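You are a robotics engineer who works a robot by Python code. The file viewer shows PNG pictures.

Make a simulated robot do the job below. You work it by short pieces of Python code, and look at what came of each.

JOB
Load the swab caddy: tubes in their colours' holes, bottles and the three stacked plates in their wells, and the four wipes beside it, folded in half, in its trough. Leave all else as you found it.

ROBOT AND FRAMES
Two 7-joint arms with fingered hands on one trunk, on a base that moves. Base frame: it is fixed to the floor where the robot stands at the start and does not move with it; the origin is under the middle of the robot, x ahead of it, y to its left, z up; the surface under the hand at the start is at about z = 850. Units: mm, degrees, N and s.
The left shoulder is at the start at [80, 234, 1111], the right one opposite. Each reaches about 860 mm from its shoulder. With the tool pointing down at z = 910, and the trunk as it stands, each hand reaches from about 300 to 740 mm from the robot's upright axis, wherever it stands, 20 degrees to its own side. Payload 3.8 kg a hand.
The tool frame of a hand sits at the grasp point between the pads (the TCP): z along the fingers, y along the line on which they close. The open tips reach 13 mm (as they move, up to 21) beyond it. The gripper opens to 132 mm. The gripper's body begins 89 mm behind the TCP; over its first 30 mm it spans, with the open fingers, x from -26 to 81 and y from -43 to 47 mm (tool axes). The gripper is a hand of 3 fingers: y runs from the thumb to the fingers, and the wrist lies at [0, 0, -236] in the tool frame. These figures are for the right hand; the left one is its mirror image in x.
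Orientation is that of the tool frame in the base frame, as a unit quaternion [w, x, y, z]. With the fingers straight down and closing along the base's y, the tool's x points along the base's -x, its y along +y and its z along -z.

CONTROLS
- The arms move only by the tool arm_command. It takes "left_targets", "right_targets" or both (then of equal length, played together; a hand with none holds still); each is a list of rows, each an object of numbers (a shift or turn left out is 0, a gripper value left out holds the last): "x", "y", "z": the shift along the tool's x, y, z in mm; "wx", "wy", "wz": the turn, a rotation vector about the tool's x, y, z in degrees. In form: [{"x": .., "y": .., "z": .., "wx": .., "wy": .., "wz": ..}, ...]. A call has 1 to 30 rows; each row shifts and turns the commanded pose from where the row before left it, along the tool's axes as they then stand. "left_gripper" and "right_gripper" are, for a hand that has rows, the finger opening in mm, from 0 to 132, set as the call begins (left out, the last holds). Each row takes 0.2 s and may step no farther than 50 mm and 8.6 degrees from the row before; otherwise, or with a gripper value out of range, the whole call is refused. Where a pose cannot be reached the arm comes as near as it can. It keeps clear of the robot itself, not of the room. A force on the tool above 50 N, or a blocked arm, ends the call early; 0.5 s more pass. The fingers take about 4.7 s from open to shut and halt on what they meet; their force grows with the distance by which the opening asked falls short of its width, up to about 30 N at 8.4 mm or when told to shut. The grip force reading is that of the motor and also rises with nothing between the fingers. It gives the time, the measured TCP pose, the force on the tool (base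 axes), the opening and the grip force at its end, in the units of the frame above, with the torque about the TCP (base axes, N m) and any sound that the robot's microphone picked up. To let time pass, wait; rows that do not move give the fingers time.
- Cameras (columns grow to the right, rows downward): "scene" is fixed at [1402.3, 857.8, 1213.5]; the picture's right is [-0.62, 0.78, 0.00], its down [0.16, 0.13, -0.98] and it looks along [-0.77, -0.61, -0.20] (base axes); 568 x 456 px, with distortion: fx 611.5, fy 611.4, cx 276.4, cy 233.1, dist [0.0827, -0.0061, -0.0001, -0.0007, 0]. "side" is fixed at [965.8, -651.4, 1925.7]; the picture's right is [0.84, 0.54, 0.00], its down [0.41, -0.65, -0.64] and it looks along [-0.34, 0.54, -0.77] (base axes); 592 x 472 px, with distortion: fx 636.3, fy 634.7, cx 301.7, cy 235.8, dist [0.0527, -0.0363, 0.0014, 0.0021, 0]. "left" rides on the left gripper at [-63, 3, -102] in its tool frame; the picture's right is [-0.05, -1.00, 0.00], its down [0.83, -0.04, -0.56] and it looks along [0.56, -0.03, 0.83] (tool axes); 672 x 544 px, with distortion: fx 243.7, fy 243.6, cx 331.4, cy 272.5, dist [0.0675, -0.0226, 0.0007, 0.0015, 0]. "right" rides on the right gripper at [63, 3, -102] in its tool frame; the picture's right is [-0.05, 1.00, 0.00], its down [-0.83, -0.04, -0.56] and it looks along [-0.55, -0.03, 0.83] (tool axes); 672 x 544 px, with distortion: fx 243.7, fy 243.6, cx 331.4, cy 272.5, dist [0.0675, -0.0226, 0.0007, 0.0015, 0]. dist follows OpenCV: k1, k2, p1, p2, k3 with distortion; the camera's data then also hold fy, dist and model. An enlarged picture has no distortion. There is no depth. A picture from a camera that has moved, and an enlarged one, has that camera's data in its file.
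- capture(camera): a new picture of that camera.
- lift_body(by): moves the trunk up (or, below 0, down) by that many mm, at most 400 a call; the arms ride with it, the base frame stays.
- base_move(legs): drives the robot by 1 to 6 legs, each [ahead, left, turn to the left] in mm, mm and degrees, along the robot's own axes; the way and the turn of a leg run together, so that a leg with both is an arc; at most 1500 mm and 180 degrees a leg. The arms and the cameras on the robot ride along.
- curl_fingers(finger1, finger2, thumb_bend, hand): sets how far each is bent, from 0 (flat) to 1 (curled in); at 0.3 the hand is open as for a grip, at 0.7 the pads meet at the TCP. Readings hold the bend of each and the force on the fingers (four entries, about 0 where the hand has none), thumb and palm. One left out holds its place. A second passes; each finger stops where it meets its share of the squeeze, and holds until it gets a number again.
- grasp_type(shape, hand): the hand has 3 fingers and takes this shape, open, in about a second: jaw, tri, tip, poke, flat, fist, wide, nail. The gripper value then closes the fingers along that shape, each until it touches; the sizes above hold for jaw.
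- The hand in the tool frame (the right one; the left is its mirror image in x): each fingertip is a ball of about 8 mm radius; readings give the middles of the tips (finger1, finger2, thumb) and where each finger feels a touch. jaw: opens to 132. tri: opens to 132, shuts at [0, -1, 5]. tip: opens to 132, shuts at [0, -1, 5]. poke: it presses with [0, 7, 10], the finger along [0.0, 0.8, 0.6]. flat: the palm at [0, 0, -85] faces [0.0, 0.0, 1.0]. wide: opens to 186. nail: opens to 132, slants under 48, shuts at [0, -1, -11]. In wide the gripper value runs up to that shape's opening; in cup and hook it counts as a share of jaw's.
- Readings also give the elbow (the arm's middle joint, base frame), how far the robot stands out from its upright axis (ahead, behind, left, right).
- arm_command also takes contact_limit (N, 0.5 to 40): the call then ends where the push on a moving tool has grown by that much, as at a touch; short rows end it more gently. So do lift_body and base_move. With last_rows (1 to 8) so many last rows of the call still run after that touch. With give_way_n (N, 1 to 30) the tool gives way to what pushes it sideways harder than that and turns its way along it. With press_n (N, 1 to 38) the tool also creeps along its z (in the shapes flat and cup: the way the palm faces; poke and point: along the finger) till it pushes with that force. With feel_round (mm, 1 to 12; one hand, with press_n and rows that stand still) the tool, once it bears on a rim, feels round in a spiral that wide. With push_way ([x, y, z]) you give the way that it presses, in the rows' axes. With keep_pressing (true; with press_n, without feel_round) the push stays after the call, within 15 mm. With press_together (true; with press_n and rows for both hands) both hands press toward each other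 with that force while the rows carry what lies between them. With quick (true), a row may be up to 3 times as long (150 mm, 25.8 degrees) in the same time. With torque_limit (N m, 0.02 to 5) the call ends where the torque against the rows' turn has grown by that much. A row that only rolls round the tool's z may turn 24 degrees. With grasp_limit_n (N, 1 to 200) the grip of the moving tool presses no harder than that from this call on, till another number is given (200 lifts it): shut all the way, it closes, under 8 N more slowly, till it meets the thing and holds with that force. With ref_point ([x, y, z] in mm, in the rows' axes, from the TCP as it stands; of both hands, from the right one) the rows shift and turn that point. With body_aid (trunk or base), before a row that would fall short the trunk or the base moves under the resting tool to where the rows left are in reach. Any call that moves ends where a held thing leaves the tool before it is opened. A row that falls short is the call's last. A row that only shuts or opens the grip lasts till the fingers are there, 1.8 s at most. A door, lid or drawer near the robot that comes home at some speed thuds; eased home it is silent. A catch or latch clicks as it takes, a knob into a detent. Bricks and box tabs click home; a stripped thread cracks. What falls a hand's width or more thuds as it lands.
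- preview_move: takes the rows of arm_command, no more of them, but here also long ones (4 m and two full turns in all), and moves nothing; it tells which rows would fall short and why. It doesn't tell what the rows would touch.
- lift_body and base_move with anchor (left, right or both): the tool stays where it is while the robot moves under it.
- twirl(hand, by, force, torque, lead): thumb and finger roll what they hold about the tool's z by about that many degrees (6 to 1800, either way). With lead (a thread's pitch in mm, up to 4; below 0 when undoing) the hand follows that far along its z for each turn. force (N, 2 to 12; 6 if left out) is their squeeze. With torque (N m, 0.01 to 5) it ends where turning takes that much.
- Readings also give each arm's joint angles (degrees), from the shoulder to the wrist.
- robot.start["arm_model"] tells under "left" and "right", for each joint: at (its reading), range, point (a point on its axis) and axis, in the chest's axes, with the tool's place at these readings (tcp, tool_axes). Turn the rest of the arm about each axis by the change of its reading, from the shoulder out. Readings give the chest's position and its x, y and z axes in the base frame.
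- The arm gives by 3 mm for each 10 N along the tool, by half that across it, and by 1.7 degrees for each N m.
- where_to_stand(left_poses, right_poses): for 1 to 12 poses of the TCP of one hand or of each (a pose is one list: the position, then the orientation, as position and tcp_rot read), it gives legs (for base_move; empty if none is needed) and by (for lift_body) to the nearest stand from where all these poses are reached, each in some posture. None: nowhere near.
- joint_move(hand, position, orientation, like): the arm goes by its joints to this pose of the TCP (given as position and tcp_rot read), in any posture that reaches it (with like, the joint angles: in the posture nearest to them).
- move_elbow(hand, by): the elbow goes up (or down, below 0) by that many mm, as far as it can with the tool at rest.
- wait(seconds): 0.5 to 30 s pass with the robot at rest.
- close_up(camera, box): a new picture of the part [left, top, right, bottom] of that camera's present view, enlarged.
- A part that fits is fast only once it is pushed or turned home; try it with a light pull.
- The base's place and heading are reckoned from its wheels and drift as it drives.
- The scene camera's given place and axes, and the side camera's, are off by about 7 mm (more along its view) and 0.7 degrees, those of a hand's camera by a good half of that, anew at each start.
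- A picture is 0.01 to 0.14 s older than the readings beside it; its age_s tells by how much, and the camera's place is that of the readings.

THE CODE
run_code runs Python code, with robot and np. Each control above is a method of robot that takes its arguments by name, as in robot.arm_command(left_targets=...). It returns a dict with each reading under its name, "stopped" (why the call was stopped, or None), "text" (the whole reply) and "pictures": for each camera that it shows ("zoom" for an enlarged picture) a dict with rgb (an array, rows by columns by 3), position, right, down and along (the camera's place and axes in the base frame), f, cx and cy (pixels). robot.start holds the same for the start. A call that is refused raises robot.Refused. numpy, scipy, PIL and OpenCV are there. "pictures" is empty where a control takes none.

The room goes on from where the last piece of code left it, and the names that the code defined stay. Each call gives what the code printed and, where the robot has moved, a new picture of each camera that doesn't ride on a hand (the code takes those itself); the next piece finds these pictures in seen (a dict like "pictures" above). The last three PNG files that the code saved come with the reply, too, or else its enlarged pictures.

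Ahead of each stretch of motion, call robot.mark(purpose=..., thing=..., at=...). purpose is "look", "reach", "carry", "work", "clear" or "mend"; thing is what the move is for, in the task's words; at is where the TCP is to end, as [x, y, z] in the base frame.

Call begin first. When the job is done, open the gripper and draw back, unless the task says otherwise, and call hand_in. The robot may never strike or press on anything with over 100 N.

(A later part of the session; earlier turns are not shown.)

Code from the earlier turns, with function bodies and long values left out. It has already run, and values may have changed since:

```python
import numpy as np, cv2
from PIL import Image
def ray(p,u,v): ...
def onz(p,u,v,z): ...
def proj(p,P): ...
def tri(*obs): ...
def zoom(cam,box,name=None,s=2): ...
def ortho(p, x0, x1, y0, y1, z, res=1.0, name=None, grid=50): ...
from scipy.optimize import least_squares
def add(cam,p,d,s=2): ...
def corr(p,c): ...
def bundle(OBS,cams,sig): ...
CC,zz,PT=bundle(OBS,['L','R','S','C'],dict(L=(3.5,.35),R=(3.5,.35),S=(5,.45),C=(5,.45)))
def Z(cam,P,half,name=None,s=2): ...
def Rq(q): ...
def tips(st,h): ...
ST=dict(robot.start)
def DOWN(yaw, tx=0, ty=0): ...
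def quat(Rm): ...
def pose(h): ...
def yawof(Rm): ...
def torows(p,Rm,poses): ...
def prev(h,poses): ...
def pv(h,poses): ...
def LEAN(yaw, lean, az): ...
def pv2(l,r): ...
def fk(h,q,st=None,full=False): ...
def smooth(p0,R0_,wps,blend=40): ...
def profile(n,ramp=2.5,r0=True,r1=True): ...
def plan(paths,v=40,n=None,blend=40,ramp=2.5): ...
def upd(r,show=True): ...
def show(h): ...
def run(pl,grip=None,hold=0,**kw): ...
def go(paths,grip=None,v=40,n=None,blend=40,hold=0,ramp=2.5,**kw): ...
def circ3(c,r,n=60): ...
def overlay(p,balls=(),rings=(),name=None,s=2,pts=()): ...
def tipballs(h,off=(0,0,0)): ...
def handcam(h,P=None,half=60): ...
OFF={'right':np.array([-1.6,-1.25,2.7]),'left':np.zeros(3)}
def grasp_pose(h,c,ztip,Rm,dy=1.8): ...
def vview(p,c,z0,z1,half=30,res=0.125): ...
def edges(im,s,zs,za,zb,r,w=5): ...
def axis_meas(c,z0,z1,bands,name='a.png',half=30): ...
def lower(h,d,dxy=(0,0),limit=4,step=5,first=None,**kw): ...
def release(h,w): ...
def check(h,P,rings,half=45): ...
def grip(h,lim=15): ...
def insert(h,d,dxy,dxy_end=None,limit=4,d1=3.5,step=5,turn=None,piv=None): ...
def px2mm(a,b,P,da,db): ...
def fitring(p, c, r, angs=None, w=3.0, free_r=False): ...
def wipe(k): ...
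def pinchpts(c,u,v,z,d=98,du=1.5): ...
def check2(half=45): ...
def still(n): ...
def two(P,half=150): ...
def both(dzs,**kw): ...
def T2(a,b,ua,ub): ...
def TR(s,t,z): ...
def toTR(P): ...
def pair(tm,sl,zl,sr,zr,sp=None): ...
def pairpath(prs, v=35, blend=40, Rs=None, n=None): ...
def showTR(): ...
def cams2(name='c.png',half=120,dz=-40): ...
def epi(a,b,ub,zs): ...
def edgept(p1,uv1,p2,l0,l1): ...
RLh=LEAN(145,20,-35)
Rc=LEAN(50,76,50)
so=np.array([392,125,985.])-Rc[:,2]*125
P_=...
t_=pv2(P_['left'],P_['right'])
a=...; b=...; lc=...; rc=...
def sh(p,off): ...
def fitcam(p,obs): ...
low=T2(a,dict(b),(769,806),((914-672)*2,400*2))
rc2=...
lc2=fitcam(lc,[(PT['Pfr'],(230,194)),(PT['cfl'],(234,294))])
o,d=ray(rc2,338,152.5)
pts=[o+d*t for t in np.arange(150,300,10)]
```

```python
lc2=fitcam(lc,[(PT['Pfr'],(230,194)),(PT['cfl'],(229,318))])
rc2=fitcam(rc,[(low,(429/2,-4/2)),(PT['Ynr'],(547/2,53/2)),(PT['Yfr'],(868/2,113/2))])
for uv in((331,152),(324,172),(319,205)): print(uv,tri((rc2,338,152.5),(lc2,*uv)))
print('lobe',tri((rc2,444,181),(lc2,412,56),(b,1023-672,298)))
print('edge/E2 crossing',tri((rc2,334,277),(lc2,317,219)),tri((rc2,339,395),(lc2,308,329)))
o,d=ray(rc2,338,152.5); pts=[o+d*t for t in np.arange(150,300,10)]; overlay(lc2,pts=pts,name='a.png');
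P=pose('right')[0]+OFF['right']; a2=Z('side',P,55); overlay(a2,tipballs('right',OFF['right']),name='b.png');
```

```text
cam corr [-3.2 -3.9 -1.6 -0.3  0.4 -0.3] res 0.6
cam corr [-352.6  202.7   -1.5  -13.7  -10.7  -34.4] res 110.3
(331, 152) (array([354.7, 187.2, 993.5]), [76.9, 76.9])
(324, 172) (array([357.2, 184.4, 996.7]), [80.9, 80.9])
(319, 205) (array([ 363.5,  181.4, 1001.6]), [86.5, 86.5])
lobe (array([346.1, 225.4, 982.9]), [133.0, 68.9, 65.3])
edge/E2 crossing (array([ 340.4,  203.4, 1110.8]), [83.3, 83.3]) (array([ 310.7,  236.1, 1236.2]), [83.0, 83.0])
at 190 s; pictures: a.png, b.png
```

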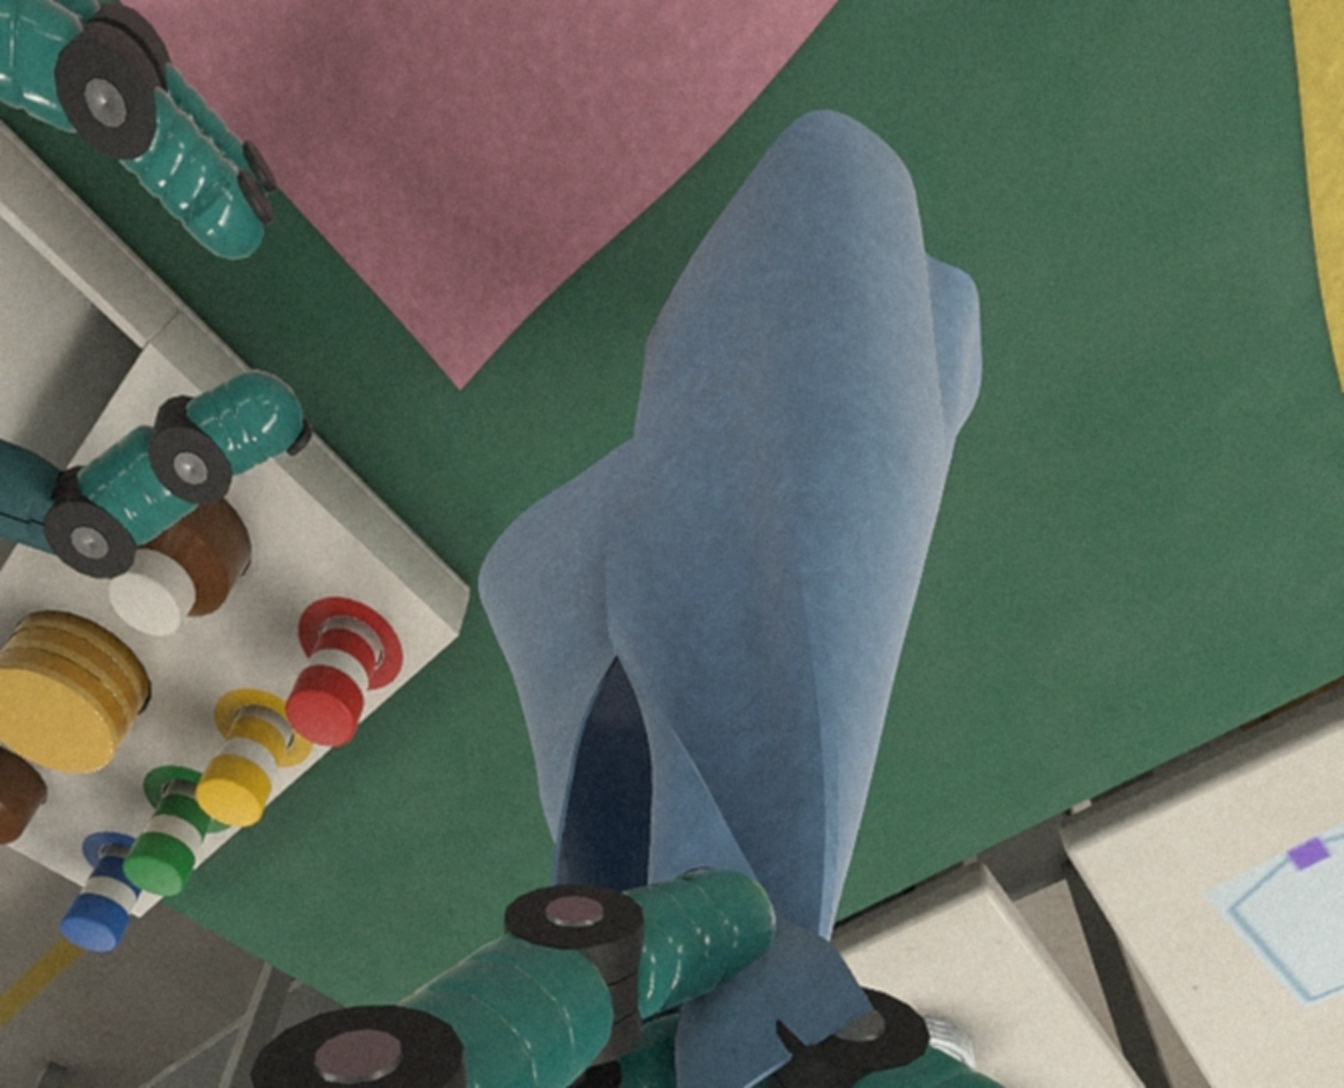

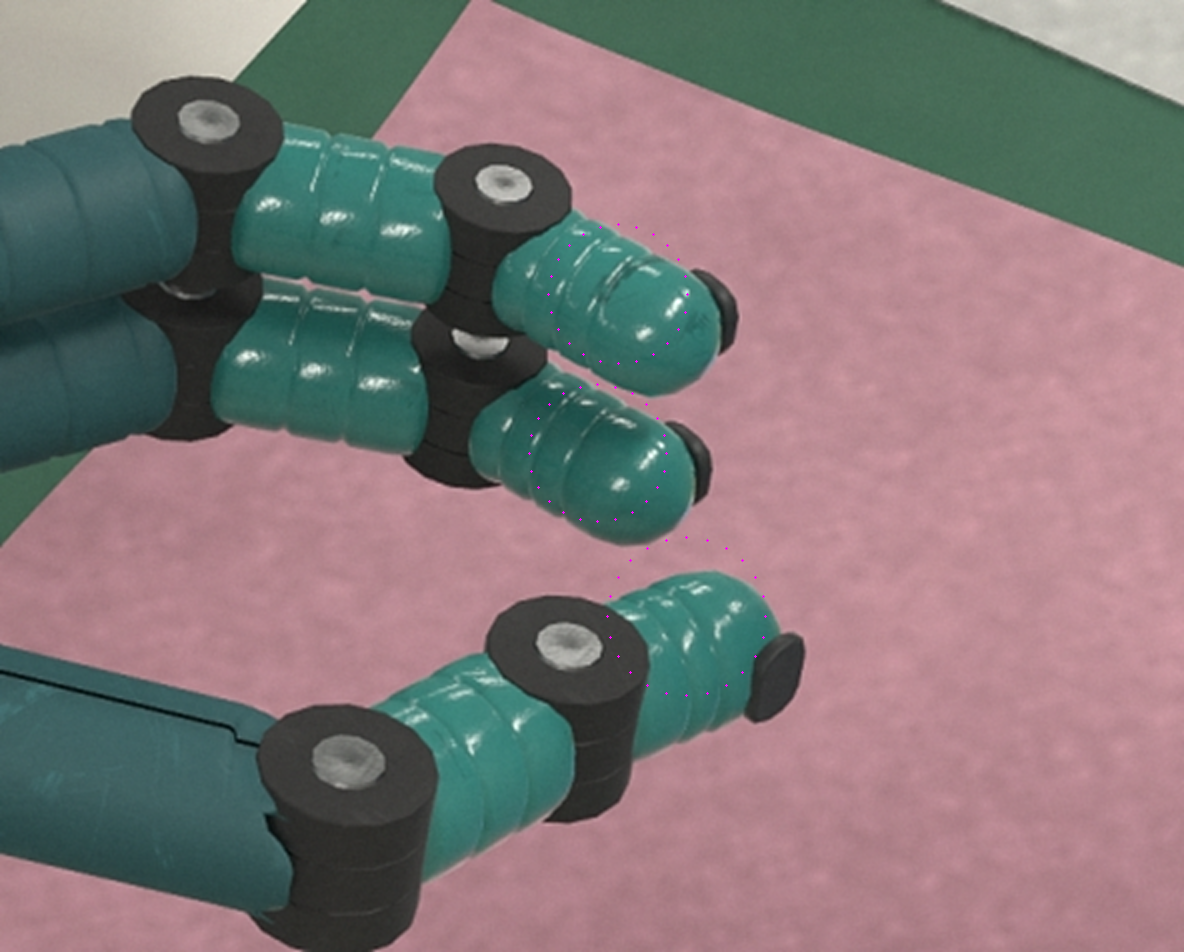

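```python
rc2=fitcam(rc,[(low,(429/2,-4/2)),(PT['Yfr'],(547/2,53/2)),(PT['Yfl'],(868/2,113/2))])
for uv in((331,152),(324,172),(319,205)): print(uv,tri((rc2,338,152.5),(lc2,*uv)))
print('lobe',tri((rc2,444,181),(lc2,412,56),(b,1023-672,298)))
print('edge/E2 crossing',tri((rc2,334,277),(lc2,317,219)),tri((rc2,339,395),(lc2,308,329)))
o,d=ray(rc2,338,152.5); pts=[o+d*t for t in np.arange(150,300,10)]; 
o,d=ray(rc2,334,277); pts2=[o+d*t for t in np.arange(150,300,10)]; print(np.array(pts2)[4:10])
overlay(lc2,pts=pts+pts2,name='a.png');
```

```text
cam corr [-2.9  8.5  2.4 -0.  -0.4 -1.9] res 2.4
(331, 152) (array([379.1, 108.4, 974.5]), [0.9, 0.9])
(324, 172) (array([380.6, 103.6, 975.9]), [5.5, 5.5])
(319, 205) (array([385.3,  98.4, 978.8]), [13.0, 13.0])
lobe (array([365.7, 161.5, 985.1]), [4.9, 2.7, 3.3])
edge/E2 crossing (array([ 383.6,  101.1, 1026.7]), [5.5, 5.5]) (array([ 392.5,  100.3, 1093.1]), [14.3, 14.3])
[[ 364.2   88.6 1019.9]
 [ 371.    95.6 1022. ]
 [ 377.8  102.6 1024. ]
 [ 384.7  109.6 1026.1]
 [ 391.5  116.6 1028.1]
 [ 398.3  123.7 1030.1]]
at 190 s; pictures: a.png
```

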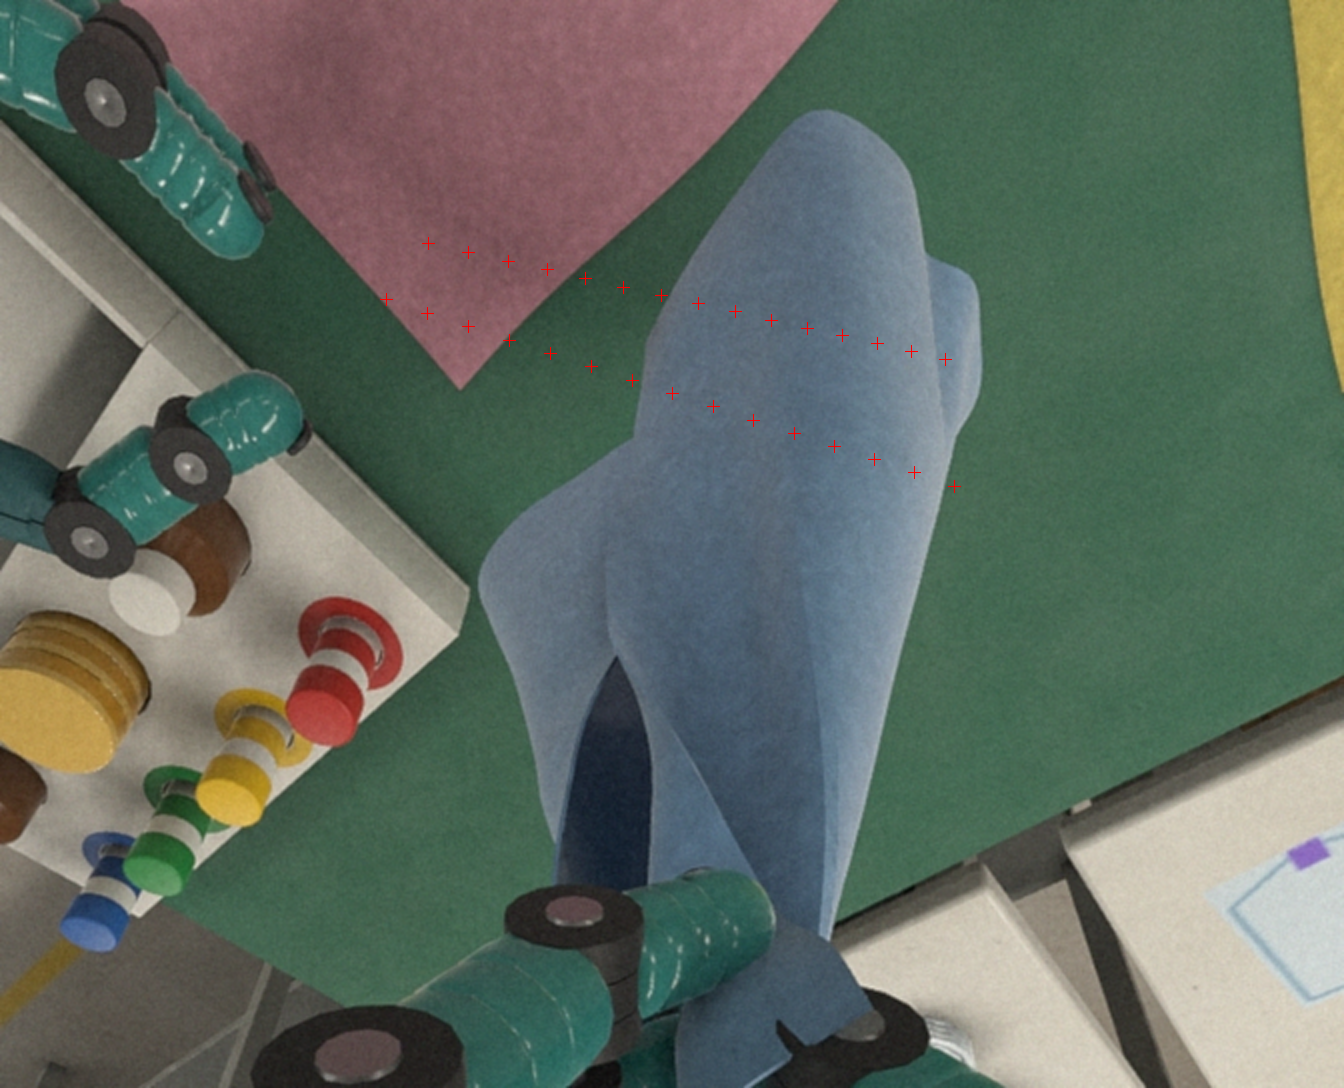

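```python
OFF['right']=np.array([0.,-1,0.5]); shf=np.array([-20,75,15.]); pl_,Rl=pose('left')
cor=np.array([379,108.,975])+shf; pin=np.array([373,131.,996])+shf; Rc=LEAN(82,82,82)
so=np.array([382,62,984.])+shf-OFF['right']
P_=plan({'left':[(pl_+shf,Rl)],'right':[(so+[-18,-45,4],LEAN(74,80,74),30),(so,Rc)]},v=22); 
t_=pv2(P_['left']+[P_['left'][-1]],P_['right']+[(pin,Rc)]); print(len(P_['left']),t_)
if t_.startswith('every'):
    run(P_,hold=3)
    rc=handcam('right',pin,120); overlay(rc,pts=[cor,pin],name='a.png'); lc=handcam('left',pin+[10,-20,40],120); overlay(lc,tipballs('right',OFF['right']),pts=[cor,pin],name='b.png'); Z('side',pin+[0,-30,0],110,'c.png')
```

```text
11 every row is in reach
t: 192.7 | stopped: None t 192.7
left pos [ 380.3  189.9 1215.6] yaw 144.8 zaxis [0.278, -0.192, -0.941] F [0.5, 0.4, -0.2] T [-0.04, 0.05, -0.05] w 0.0 gf 20.0 ff [0.0, 0.1, 0.0, 0.0, 0.0, 0.1] 
   tips [[-12.2, 2.3, 5.2], [12.0, 3.9, 4.9], [0.3, -2.7, 4.2]] q [134.4, 60.3, -65.3, 63.6, -77.9, 103.5, 93.9]
right pos [362.  137.9 998.2] yaw 82.1 zaxis [0.137, 0.981, -0.138] F [0.5, 0.9, -0.1] T [-0.01, 0.02, 0.05] w 25.3 gf 0.1 ff [0.0, 0.0, 0.1, 0.0, 0.1, 0.1] 
   tips [[11.9, 19.3, 5.0], [-12.3, 21.0, 5.9], [0.3, -22.1, 4.8]] q [119.3, 44.6, -107.9, 84.8, -124.9, -29.1, 133.3]
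at 194 s; pictures: scene, side, a.png, b.png, c.png
```

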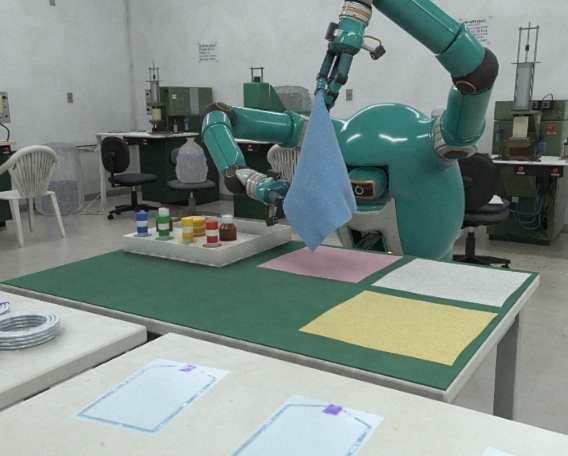

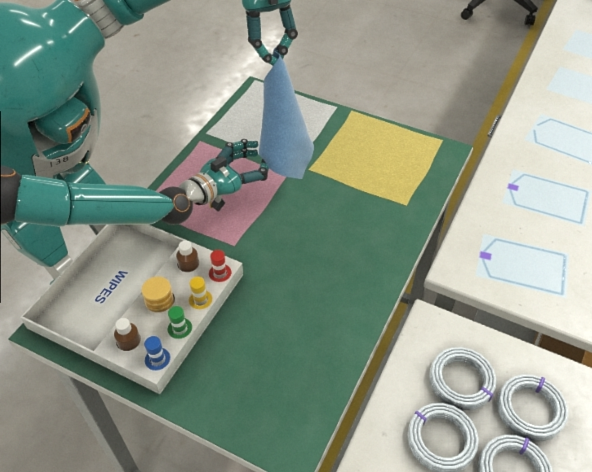

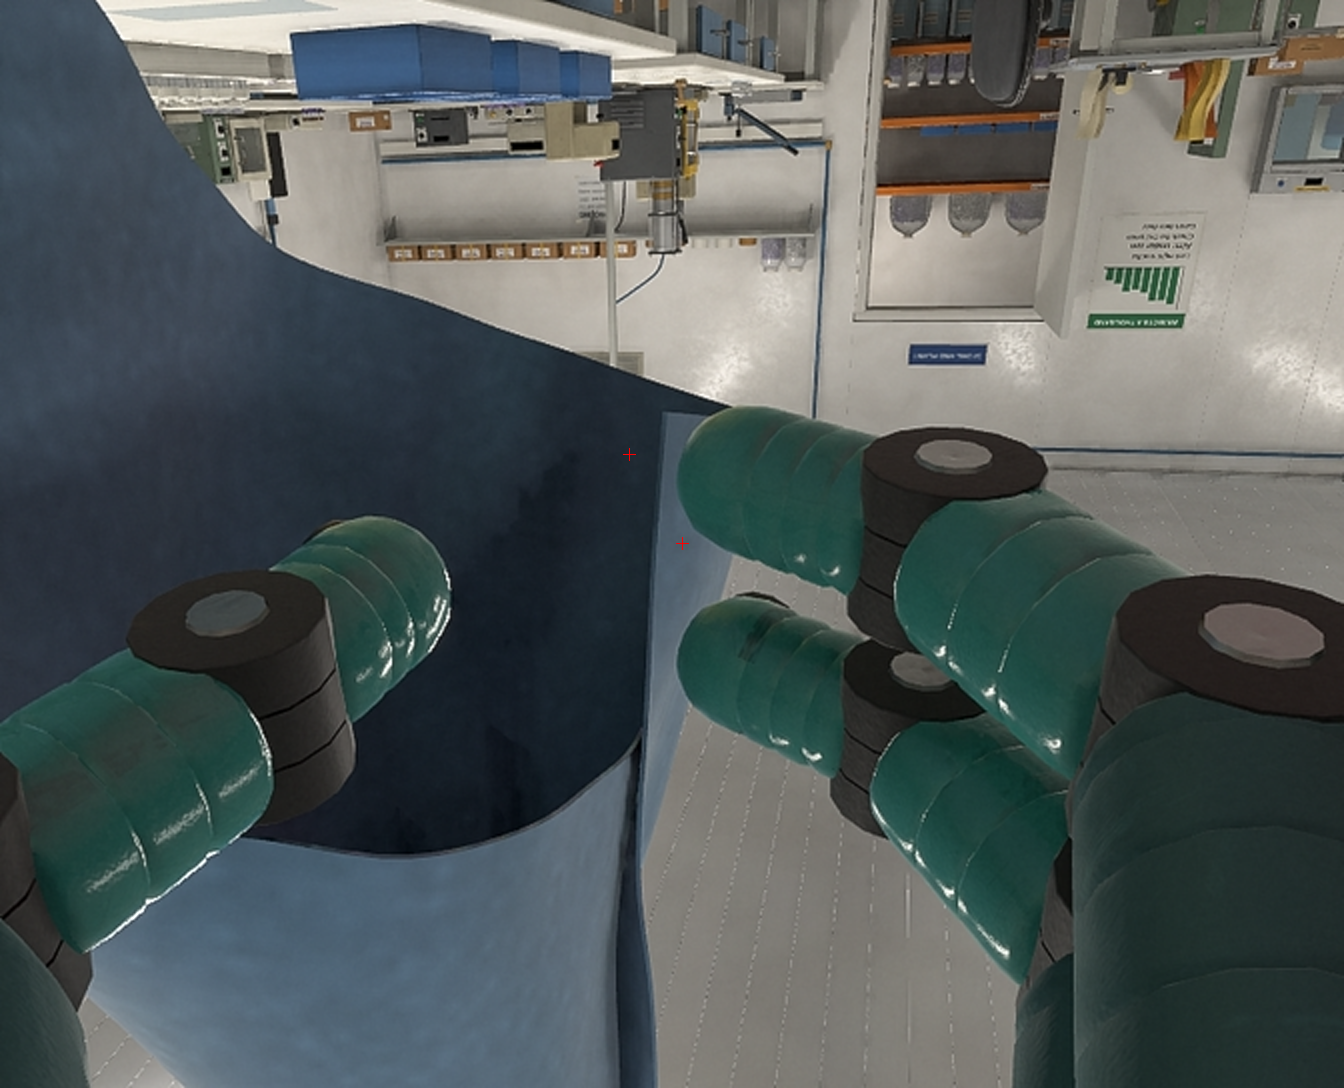

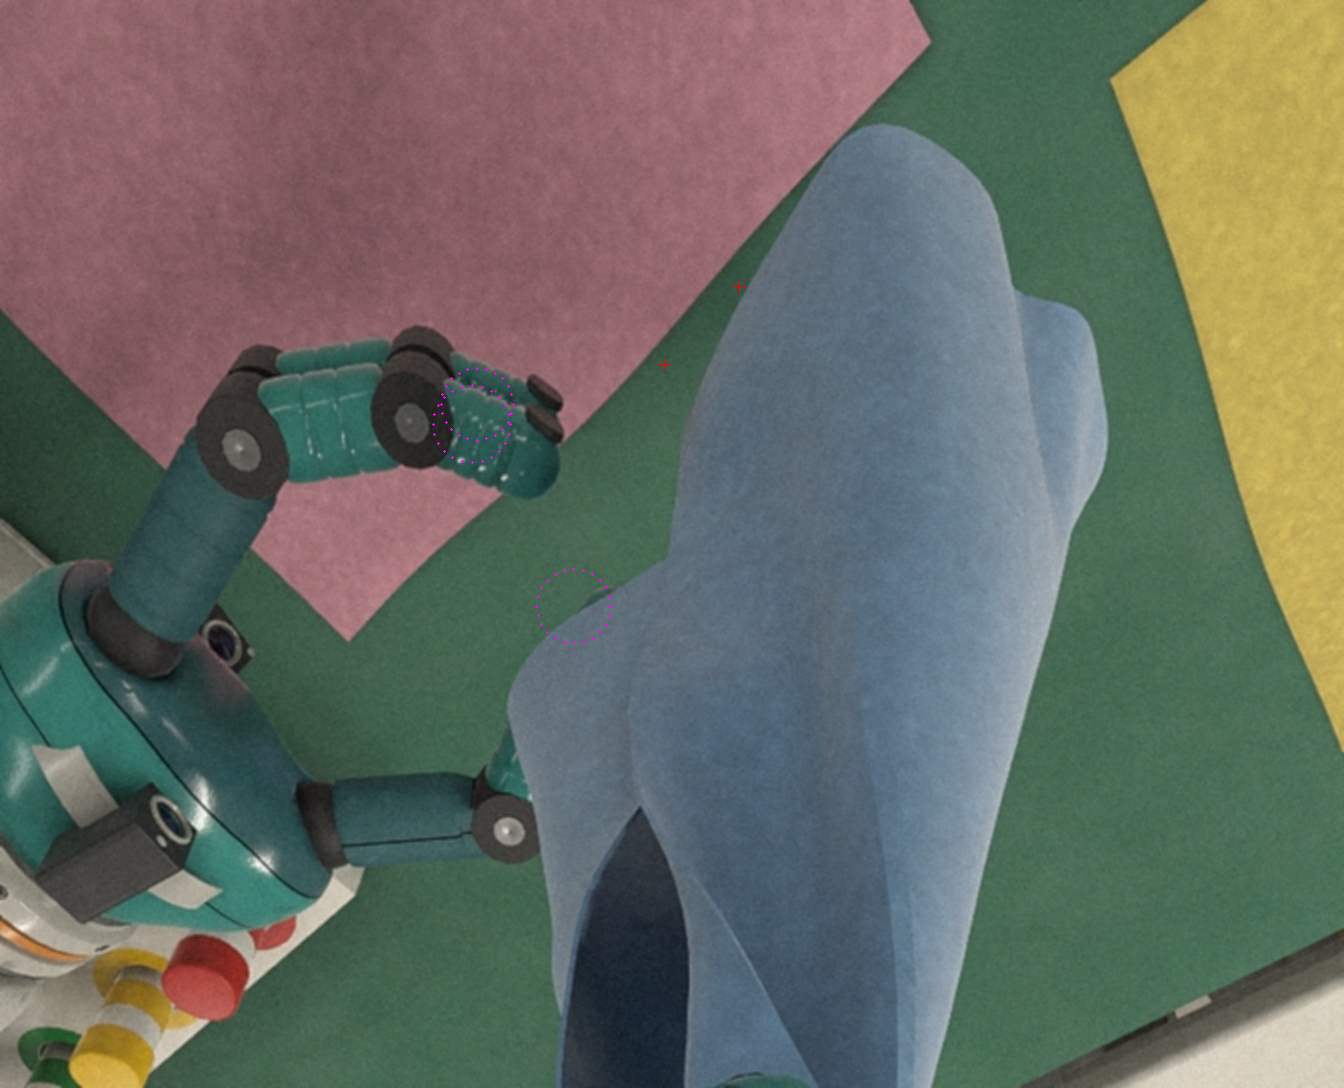

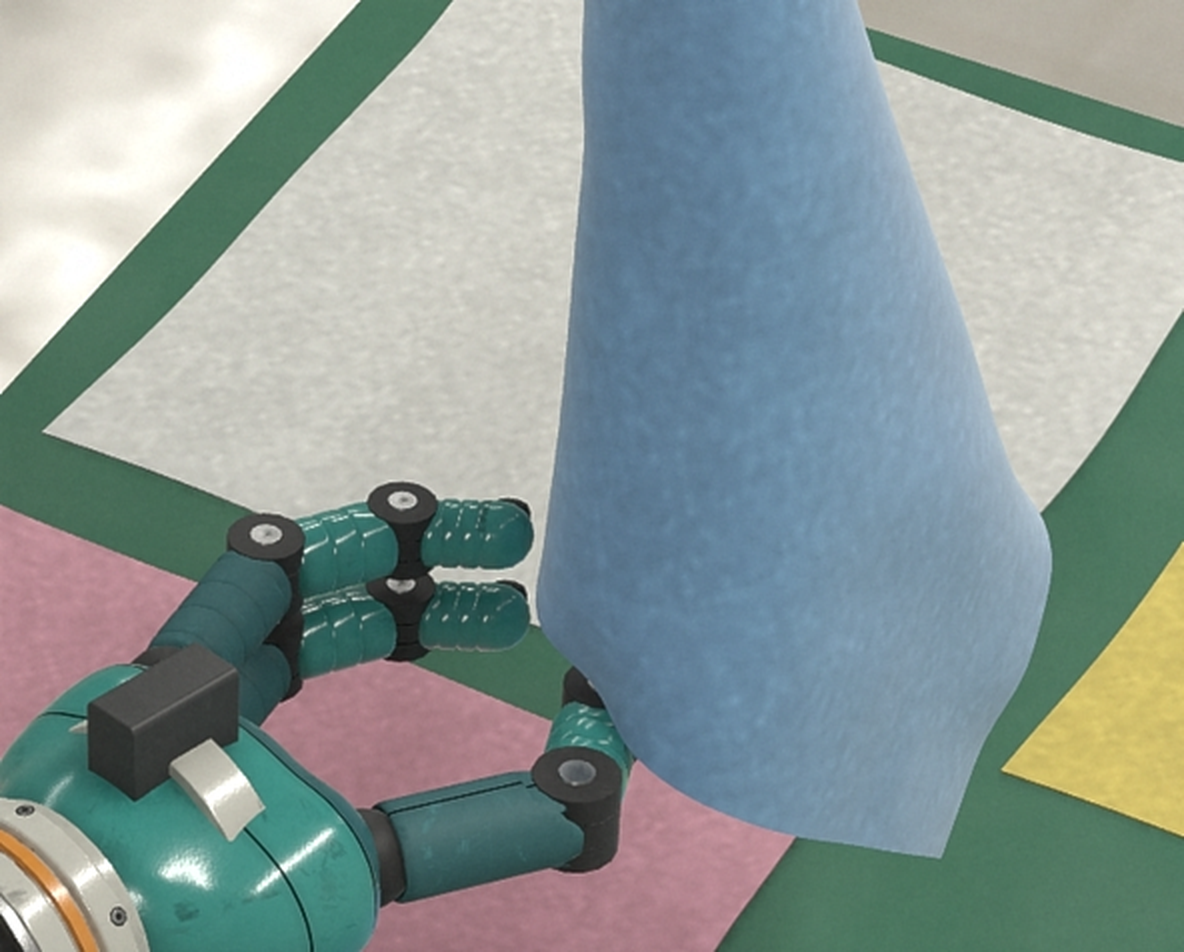

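```python
pr,Rr=pose('right'); tp=tips(ST,'right')
print((proj(rc,tp)*2).round())
# right camera tied to the told fingertips
f=lambda c:np.concatenate([(proj(corr(rc,c),tp)*2-np.array([[750,478],[742,662],[378,592]])).ravel()/4,c[:3]/4,c[3:]/0.4])
s=least_squares(f,np.zeros(6)); rcT=corr(rc,s.x); print(np.round(s.x,1),np.round(Rr.T@s.x[:3],1),np.round(s.fun[:6]*4))
lc2=fitcam(lc,[(PT['Pfr'],(349/2,640/2)),(PT['Pfl'],(931/2,42/2)),(PT['Ynr'],(1110/2,79/2))])
a=Z('side',pin+[0,-30,0],110); f2w=tri((lc2,522/2,462/2),(a,500/2,535/2)); print('f2 true',f2w,'told',tp[1]); off=f2w[0]-tp[1]; print(off)
rcW=sh(rcT,off); o,d=ray(rcW,663/2,412/2); pts=[o+d*t for t in np.arange(120,200,10)]
o,d=ray(rcW,641/2,735/2); pts2=[o+d*t for t in np.arange(120,200,10)]
for P in pts: print(P,Rr.T@(P-off-pr))
for P in pts2: print('e',P,Rr.T@(P-off-pr))
overlay(lc2,pts=pts+pts2,name='a.png');
```

```text
[[740. 509.]
 [747. 695.]
 [360. 623.]]
[ 0.6 -5.5  1.4  0.1 -0.2  0. ] [-0.6 -1.3 -5.5] [-6.  1.  8.  1. -2. -1.]
cam corr [-3.  -4.5 -0.2 -0.3  0.3 -0.4] res 1.2
f2 true (array([ 347.3,  146.4, 1012.8]), [0.3, 0.3]) told [ 342.2  148.3 1009.5]
[ 5.1 -1.9  3.3]
[357.  139.6 981.2] [19.8 10.6  5. ]
[357.7 149.3 983.4] [16.3 11.2 14.3]
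[358.4 159.1 985.6] [12.7 11.8 23.6]
[359.2 168.8 987.8] [ 9.2 12.5 33. ]
[359.9 178.5 990. ] [ 5.7 13.1 42.3]
[360.6 188.2 992.2] [ 2.2 13.8 51.6]
[361.3 198.  994.4] [-1.4 14.4 61. ]
[362.  207.7 996.6] [-4.9 15.  70.3]
e [ 358.8  127.4 1012.7] [ -9.8   7.1 -11.1]
e [ 359.6  136.1 1017.5] [-15.8   7.4  -3.1]
e [ 360.5  144.8 1022.4] [-21.8   7.8   4.9]
e [ 361.3  153.6 1027.2] [-27.8   8.1  12.9]
e [ 362.2  162.3 1032. ] [-33.8   8.4  20.9]
e [ 363.   171.  1036.9] [-39.8   8.8  28.9]
e [ 363.9  179.7 1041.7] [-45.7   9.1  36.9]
e [ 364.7  188.4 1046.5] [-51.7   9.5  44.9]
at 194 s; pictures: a.png
```

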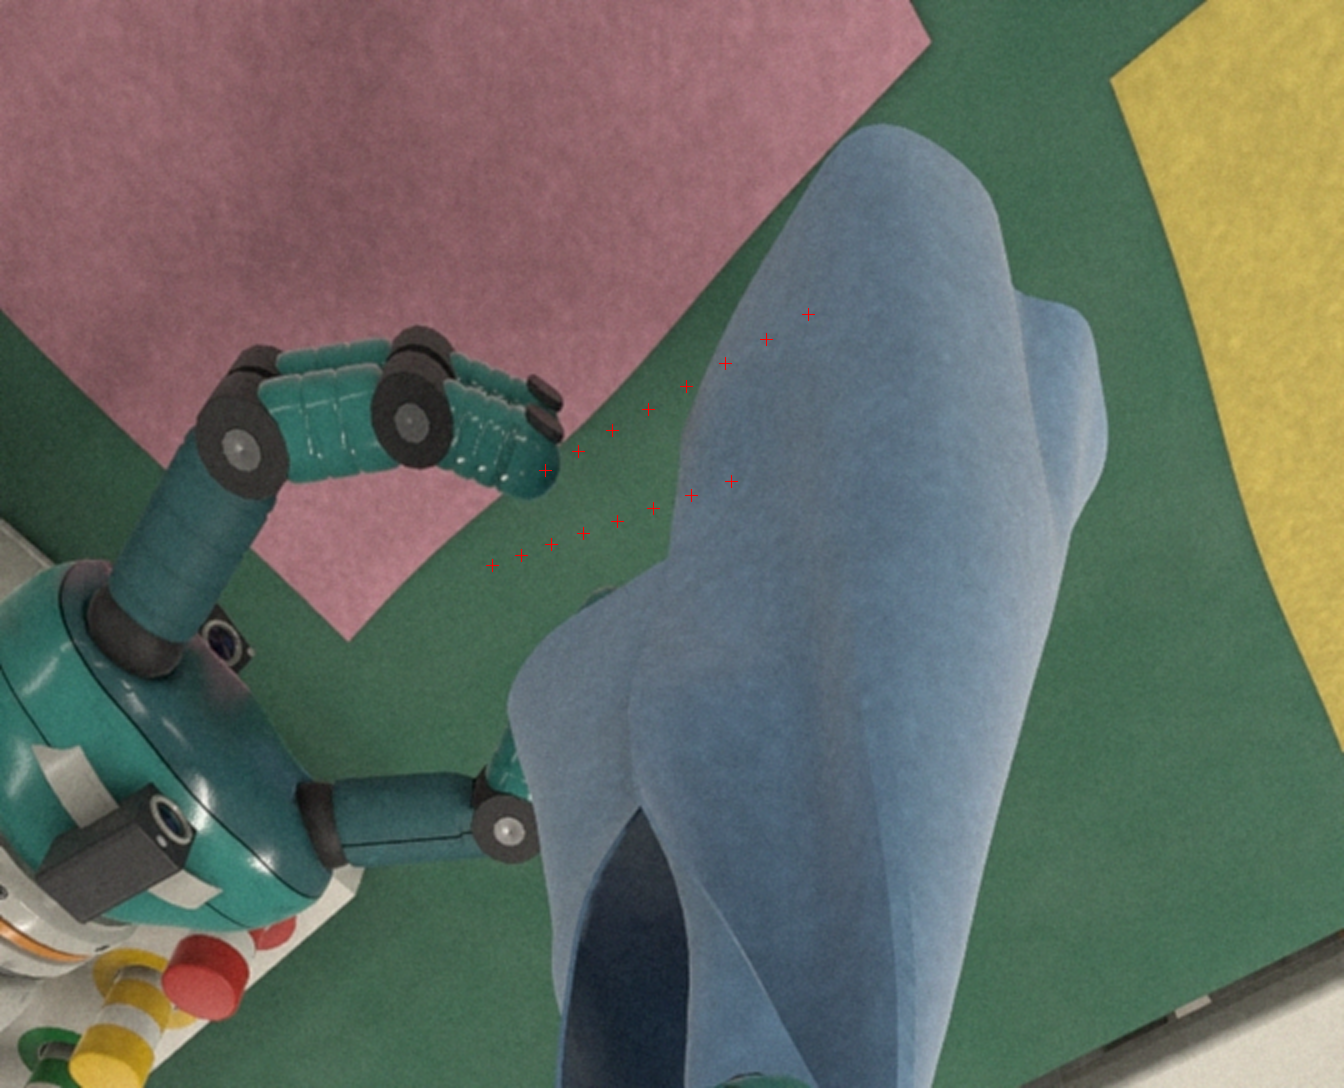

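```python
import inspect
show('left');show('right')
from PIL import Image
p=robot.capture(camera='right')['pictures']['right']; Image.fromarray(p['rgb']).resize((1344,1088)).save('r.png')
two(np.array([370,180,1050.]),220)
```

```text
left pos [ 380.3  189.9 1215.6] yaw 144.8 zaxis [0.278, -0.192, -0.941] F [0.5, 0.4, -0.2] T [-0.04, 0.05, -0.05] w 0.0 gf 20.0 ff [0.0, 0.1, 0.0, 0.0, 0.0, 0.1] 
   tips [[-12.2, 2.3, 5.2], [12.0, 3.9, 4.9], [0.3, -2.7, 4.2]] q [134.4, 60.3, -65.3, 63.6, -77.9, 103.5, 93.9]
right pos [362.  137.9 998.2] yaw 82.1 zaxis [0.137, 0.981, -0.138] F [0.5, 0.9, -0.1] T [-0.01, 0.02, 0.05] w 25.3 gf 0.1 ff [0.0, 0.0, 0.1, 0.0, 0.1, 0.1] 
   tips [[11.9, 19.3, 5.0], [-12.3, 21.0, 5.9], [0.3, -22.1, 4.8]] q [119.3, 44.6, -107.9, 84.8, -124.9, -29.1, 133.3]
at 194 s; pictures: r.png, a.png, b.png
```

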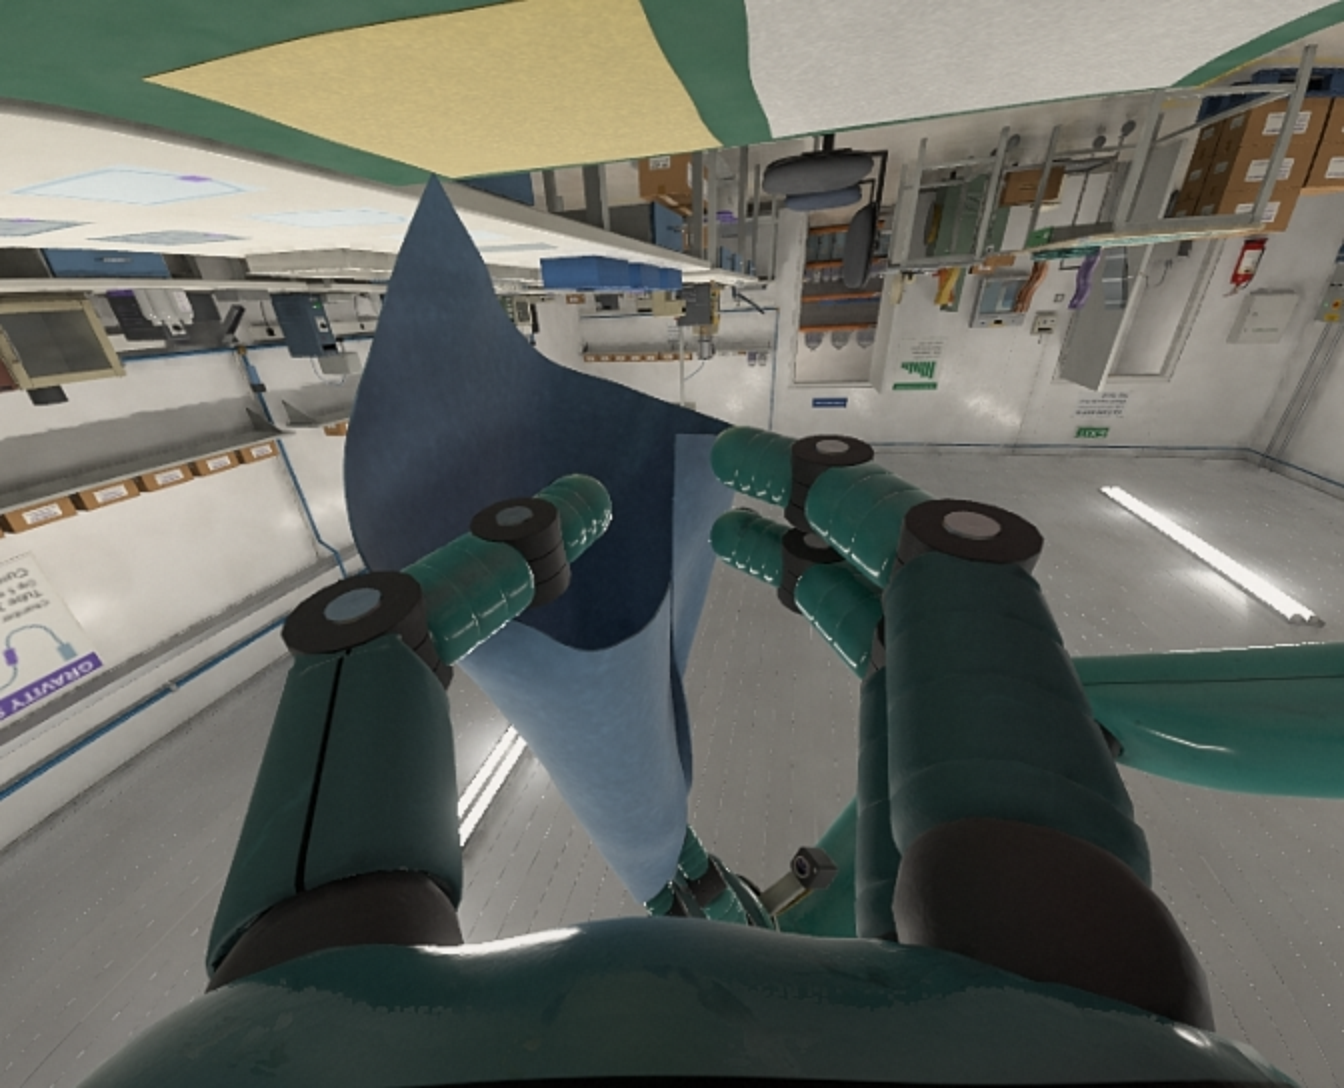

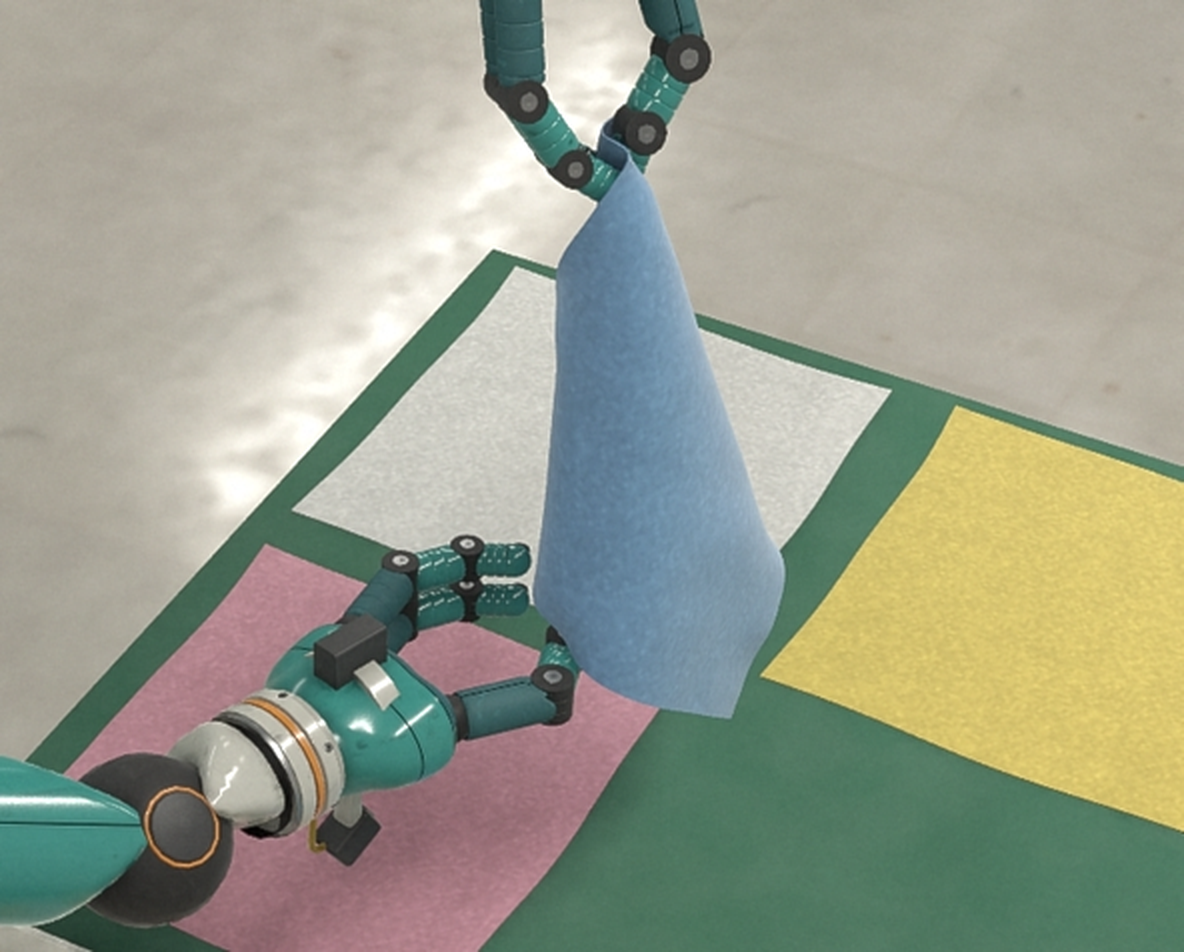

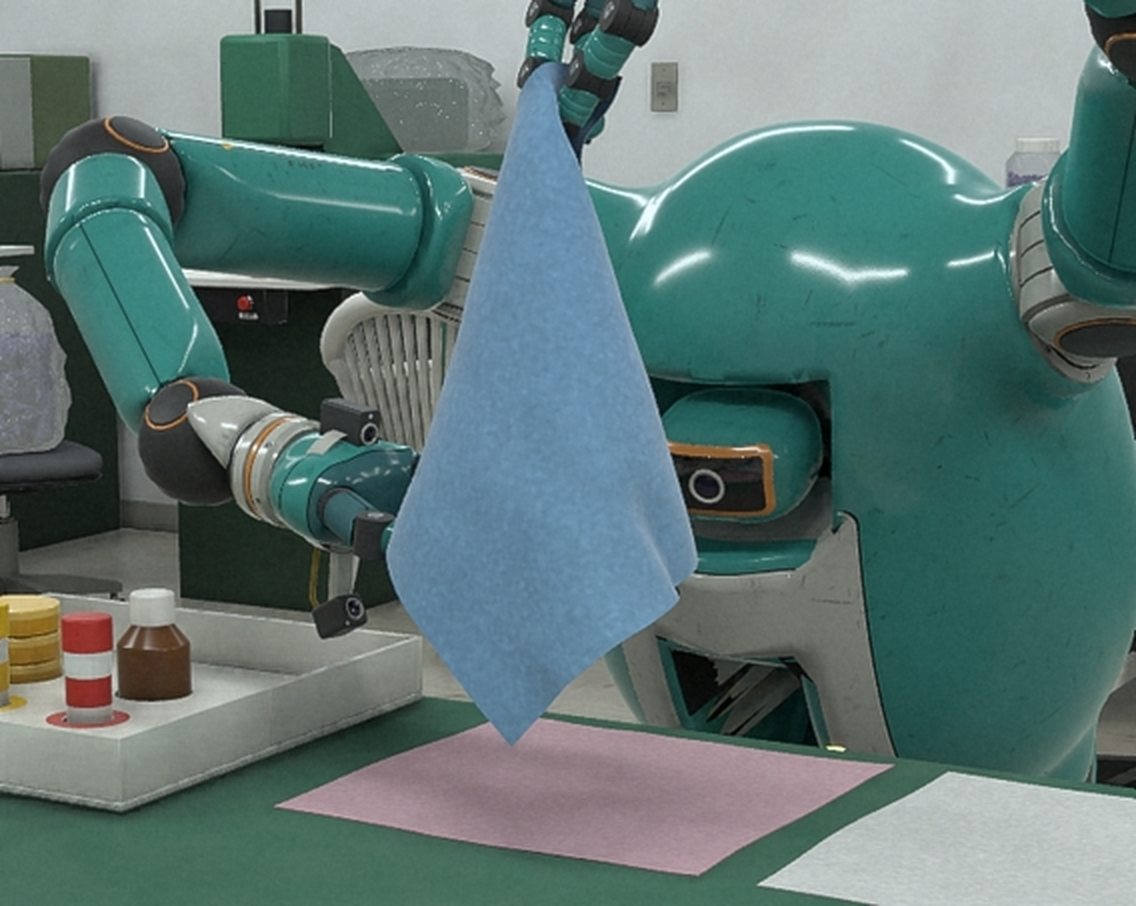

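```python
p0,R0=pose('right')
w1=p0+R0@np.array([-12,12.5,28.]); w2=p0+R0@np.array([-17,19,63.])
robot.mark(purpose='mend',thing='blue wipe',at=list(w2))
r=go({'right':[(w1,R0),(w2,R0)]},v=14,blend=12)
p=robot.capture(camera='right')['pictures']['right']; Image.fromarray(p['rgb']).resize((1344,1088)).save('r.png')
two(np.array([362,190,1010.]),110)
```

```text
t: 195.6 | stopped: None t 195.6
right pos [ 352.3  205.4 1006.8] yaw 82.1 zaxis [0.137, 0.982, -0.132] F [0.4, 0.7, -0.1] T [0.0, 0.02, 0.06] w 25.3 gf 0.0 ff [0.0, 0.0, 0.0, 0.0, 0.0, 0.0] 
   tips [[11.9, 19.3, 5.0], [-12.3, 21.0, 5.9], [0.3, -22.1, 4.8]] q [119.6, 36.1, -104.0, 80.6, -120.8, -23.7, 131.4]
at 197 s; pictures: scene, side, r.png, a.png, b.png
```

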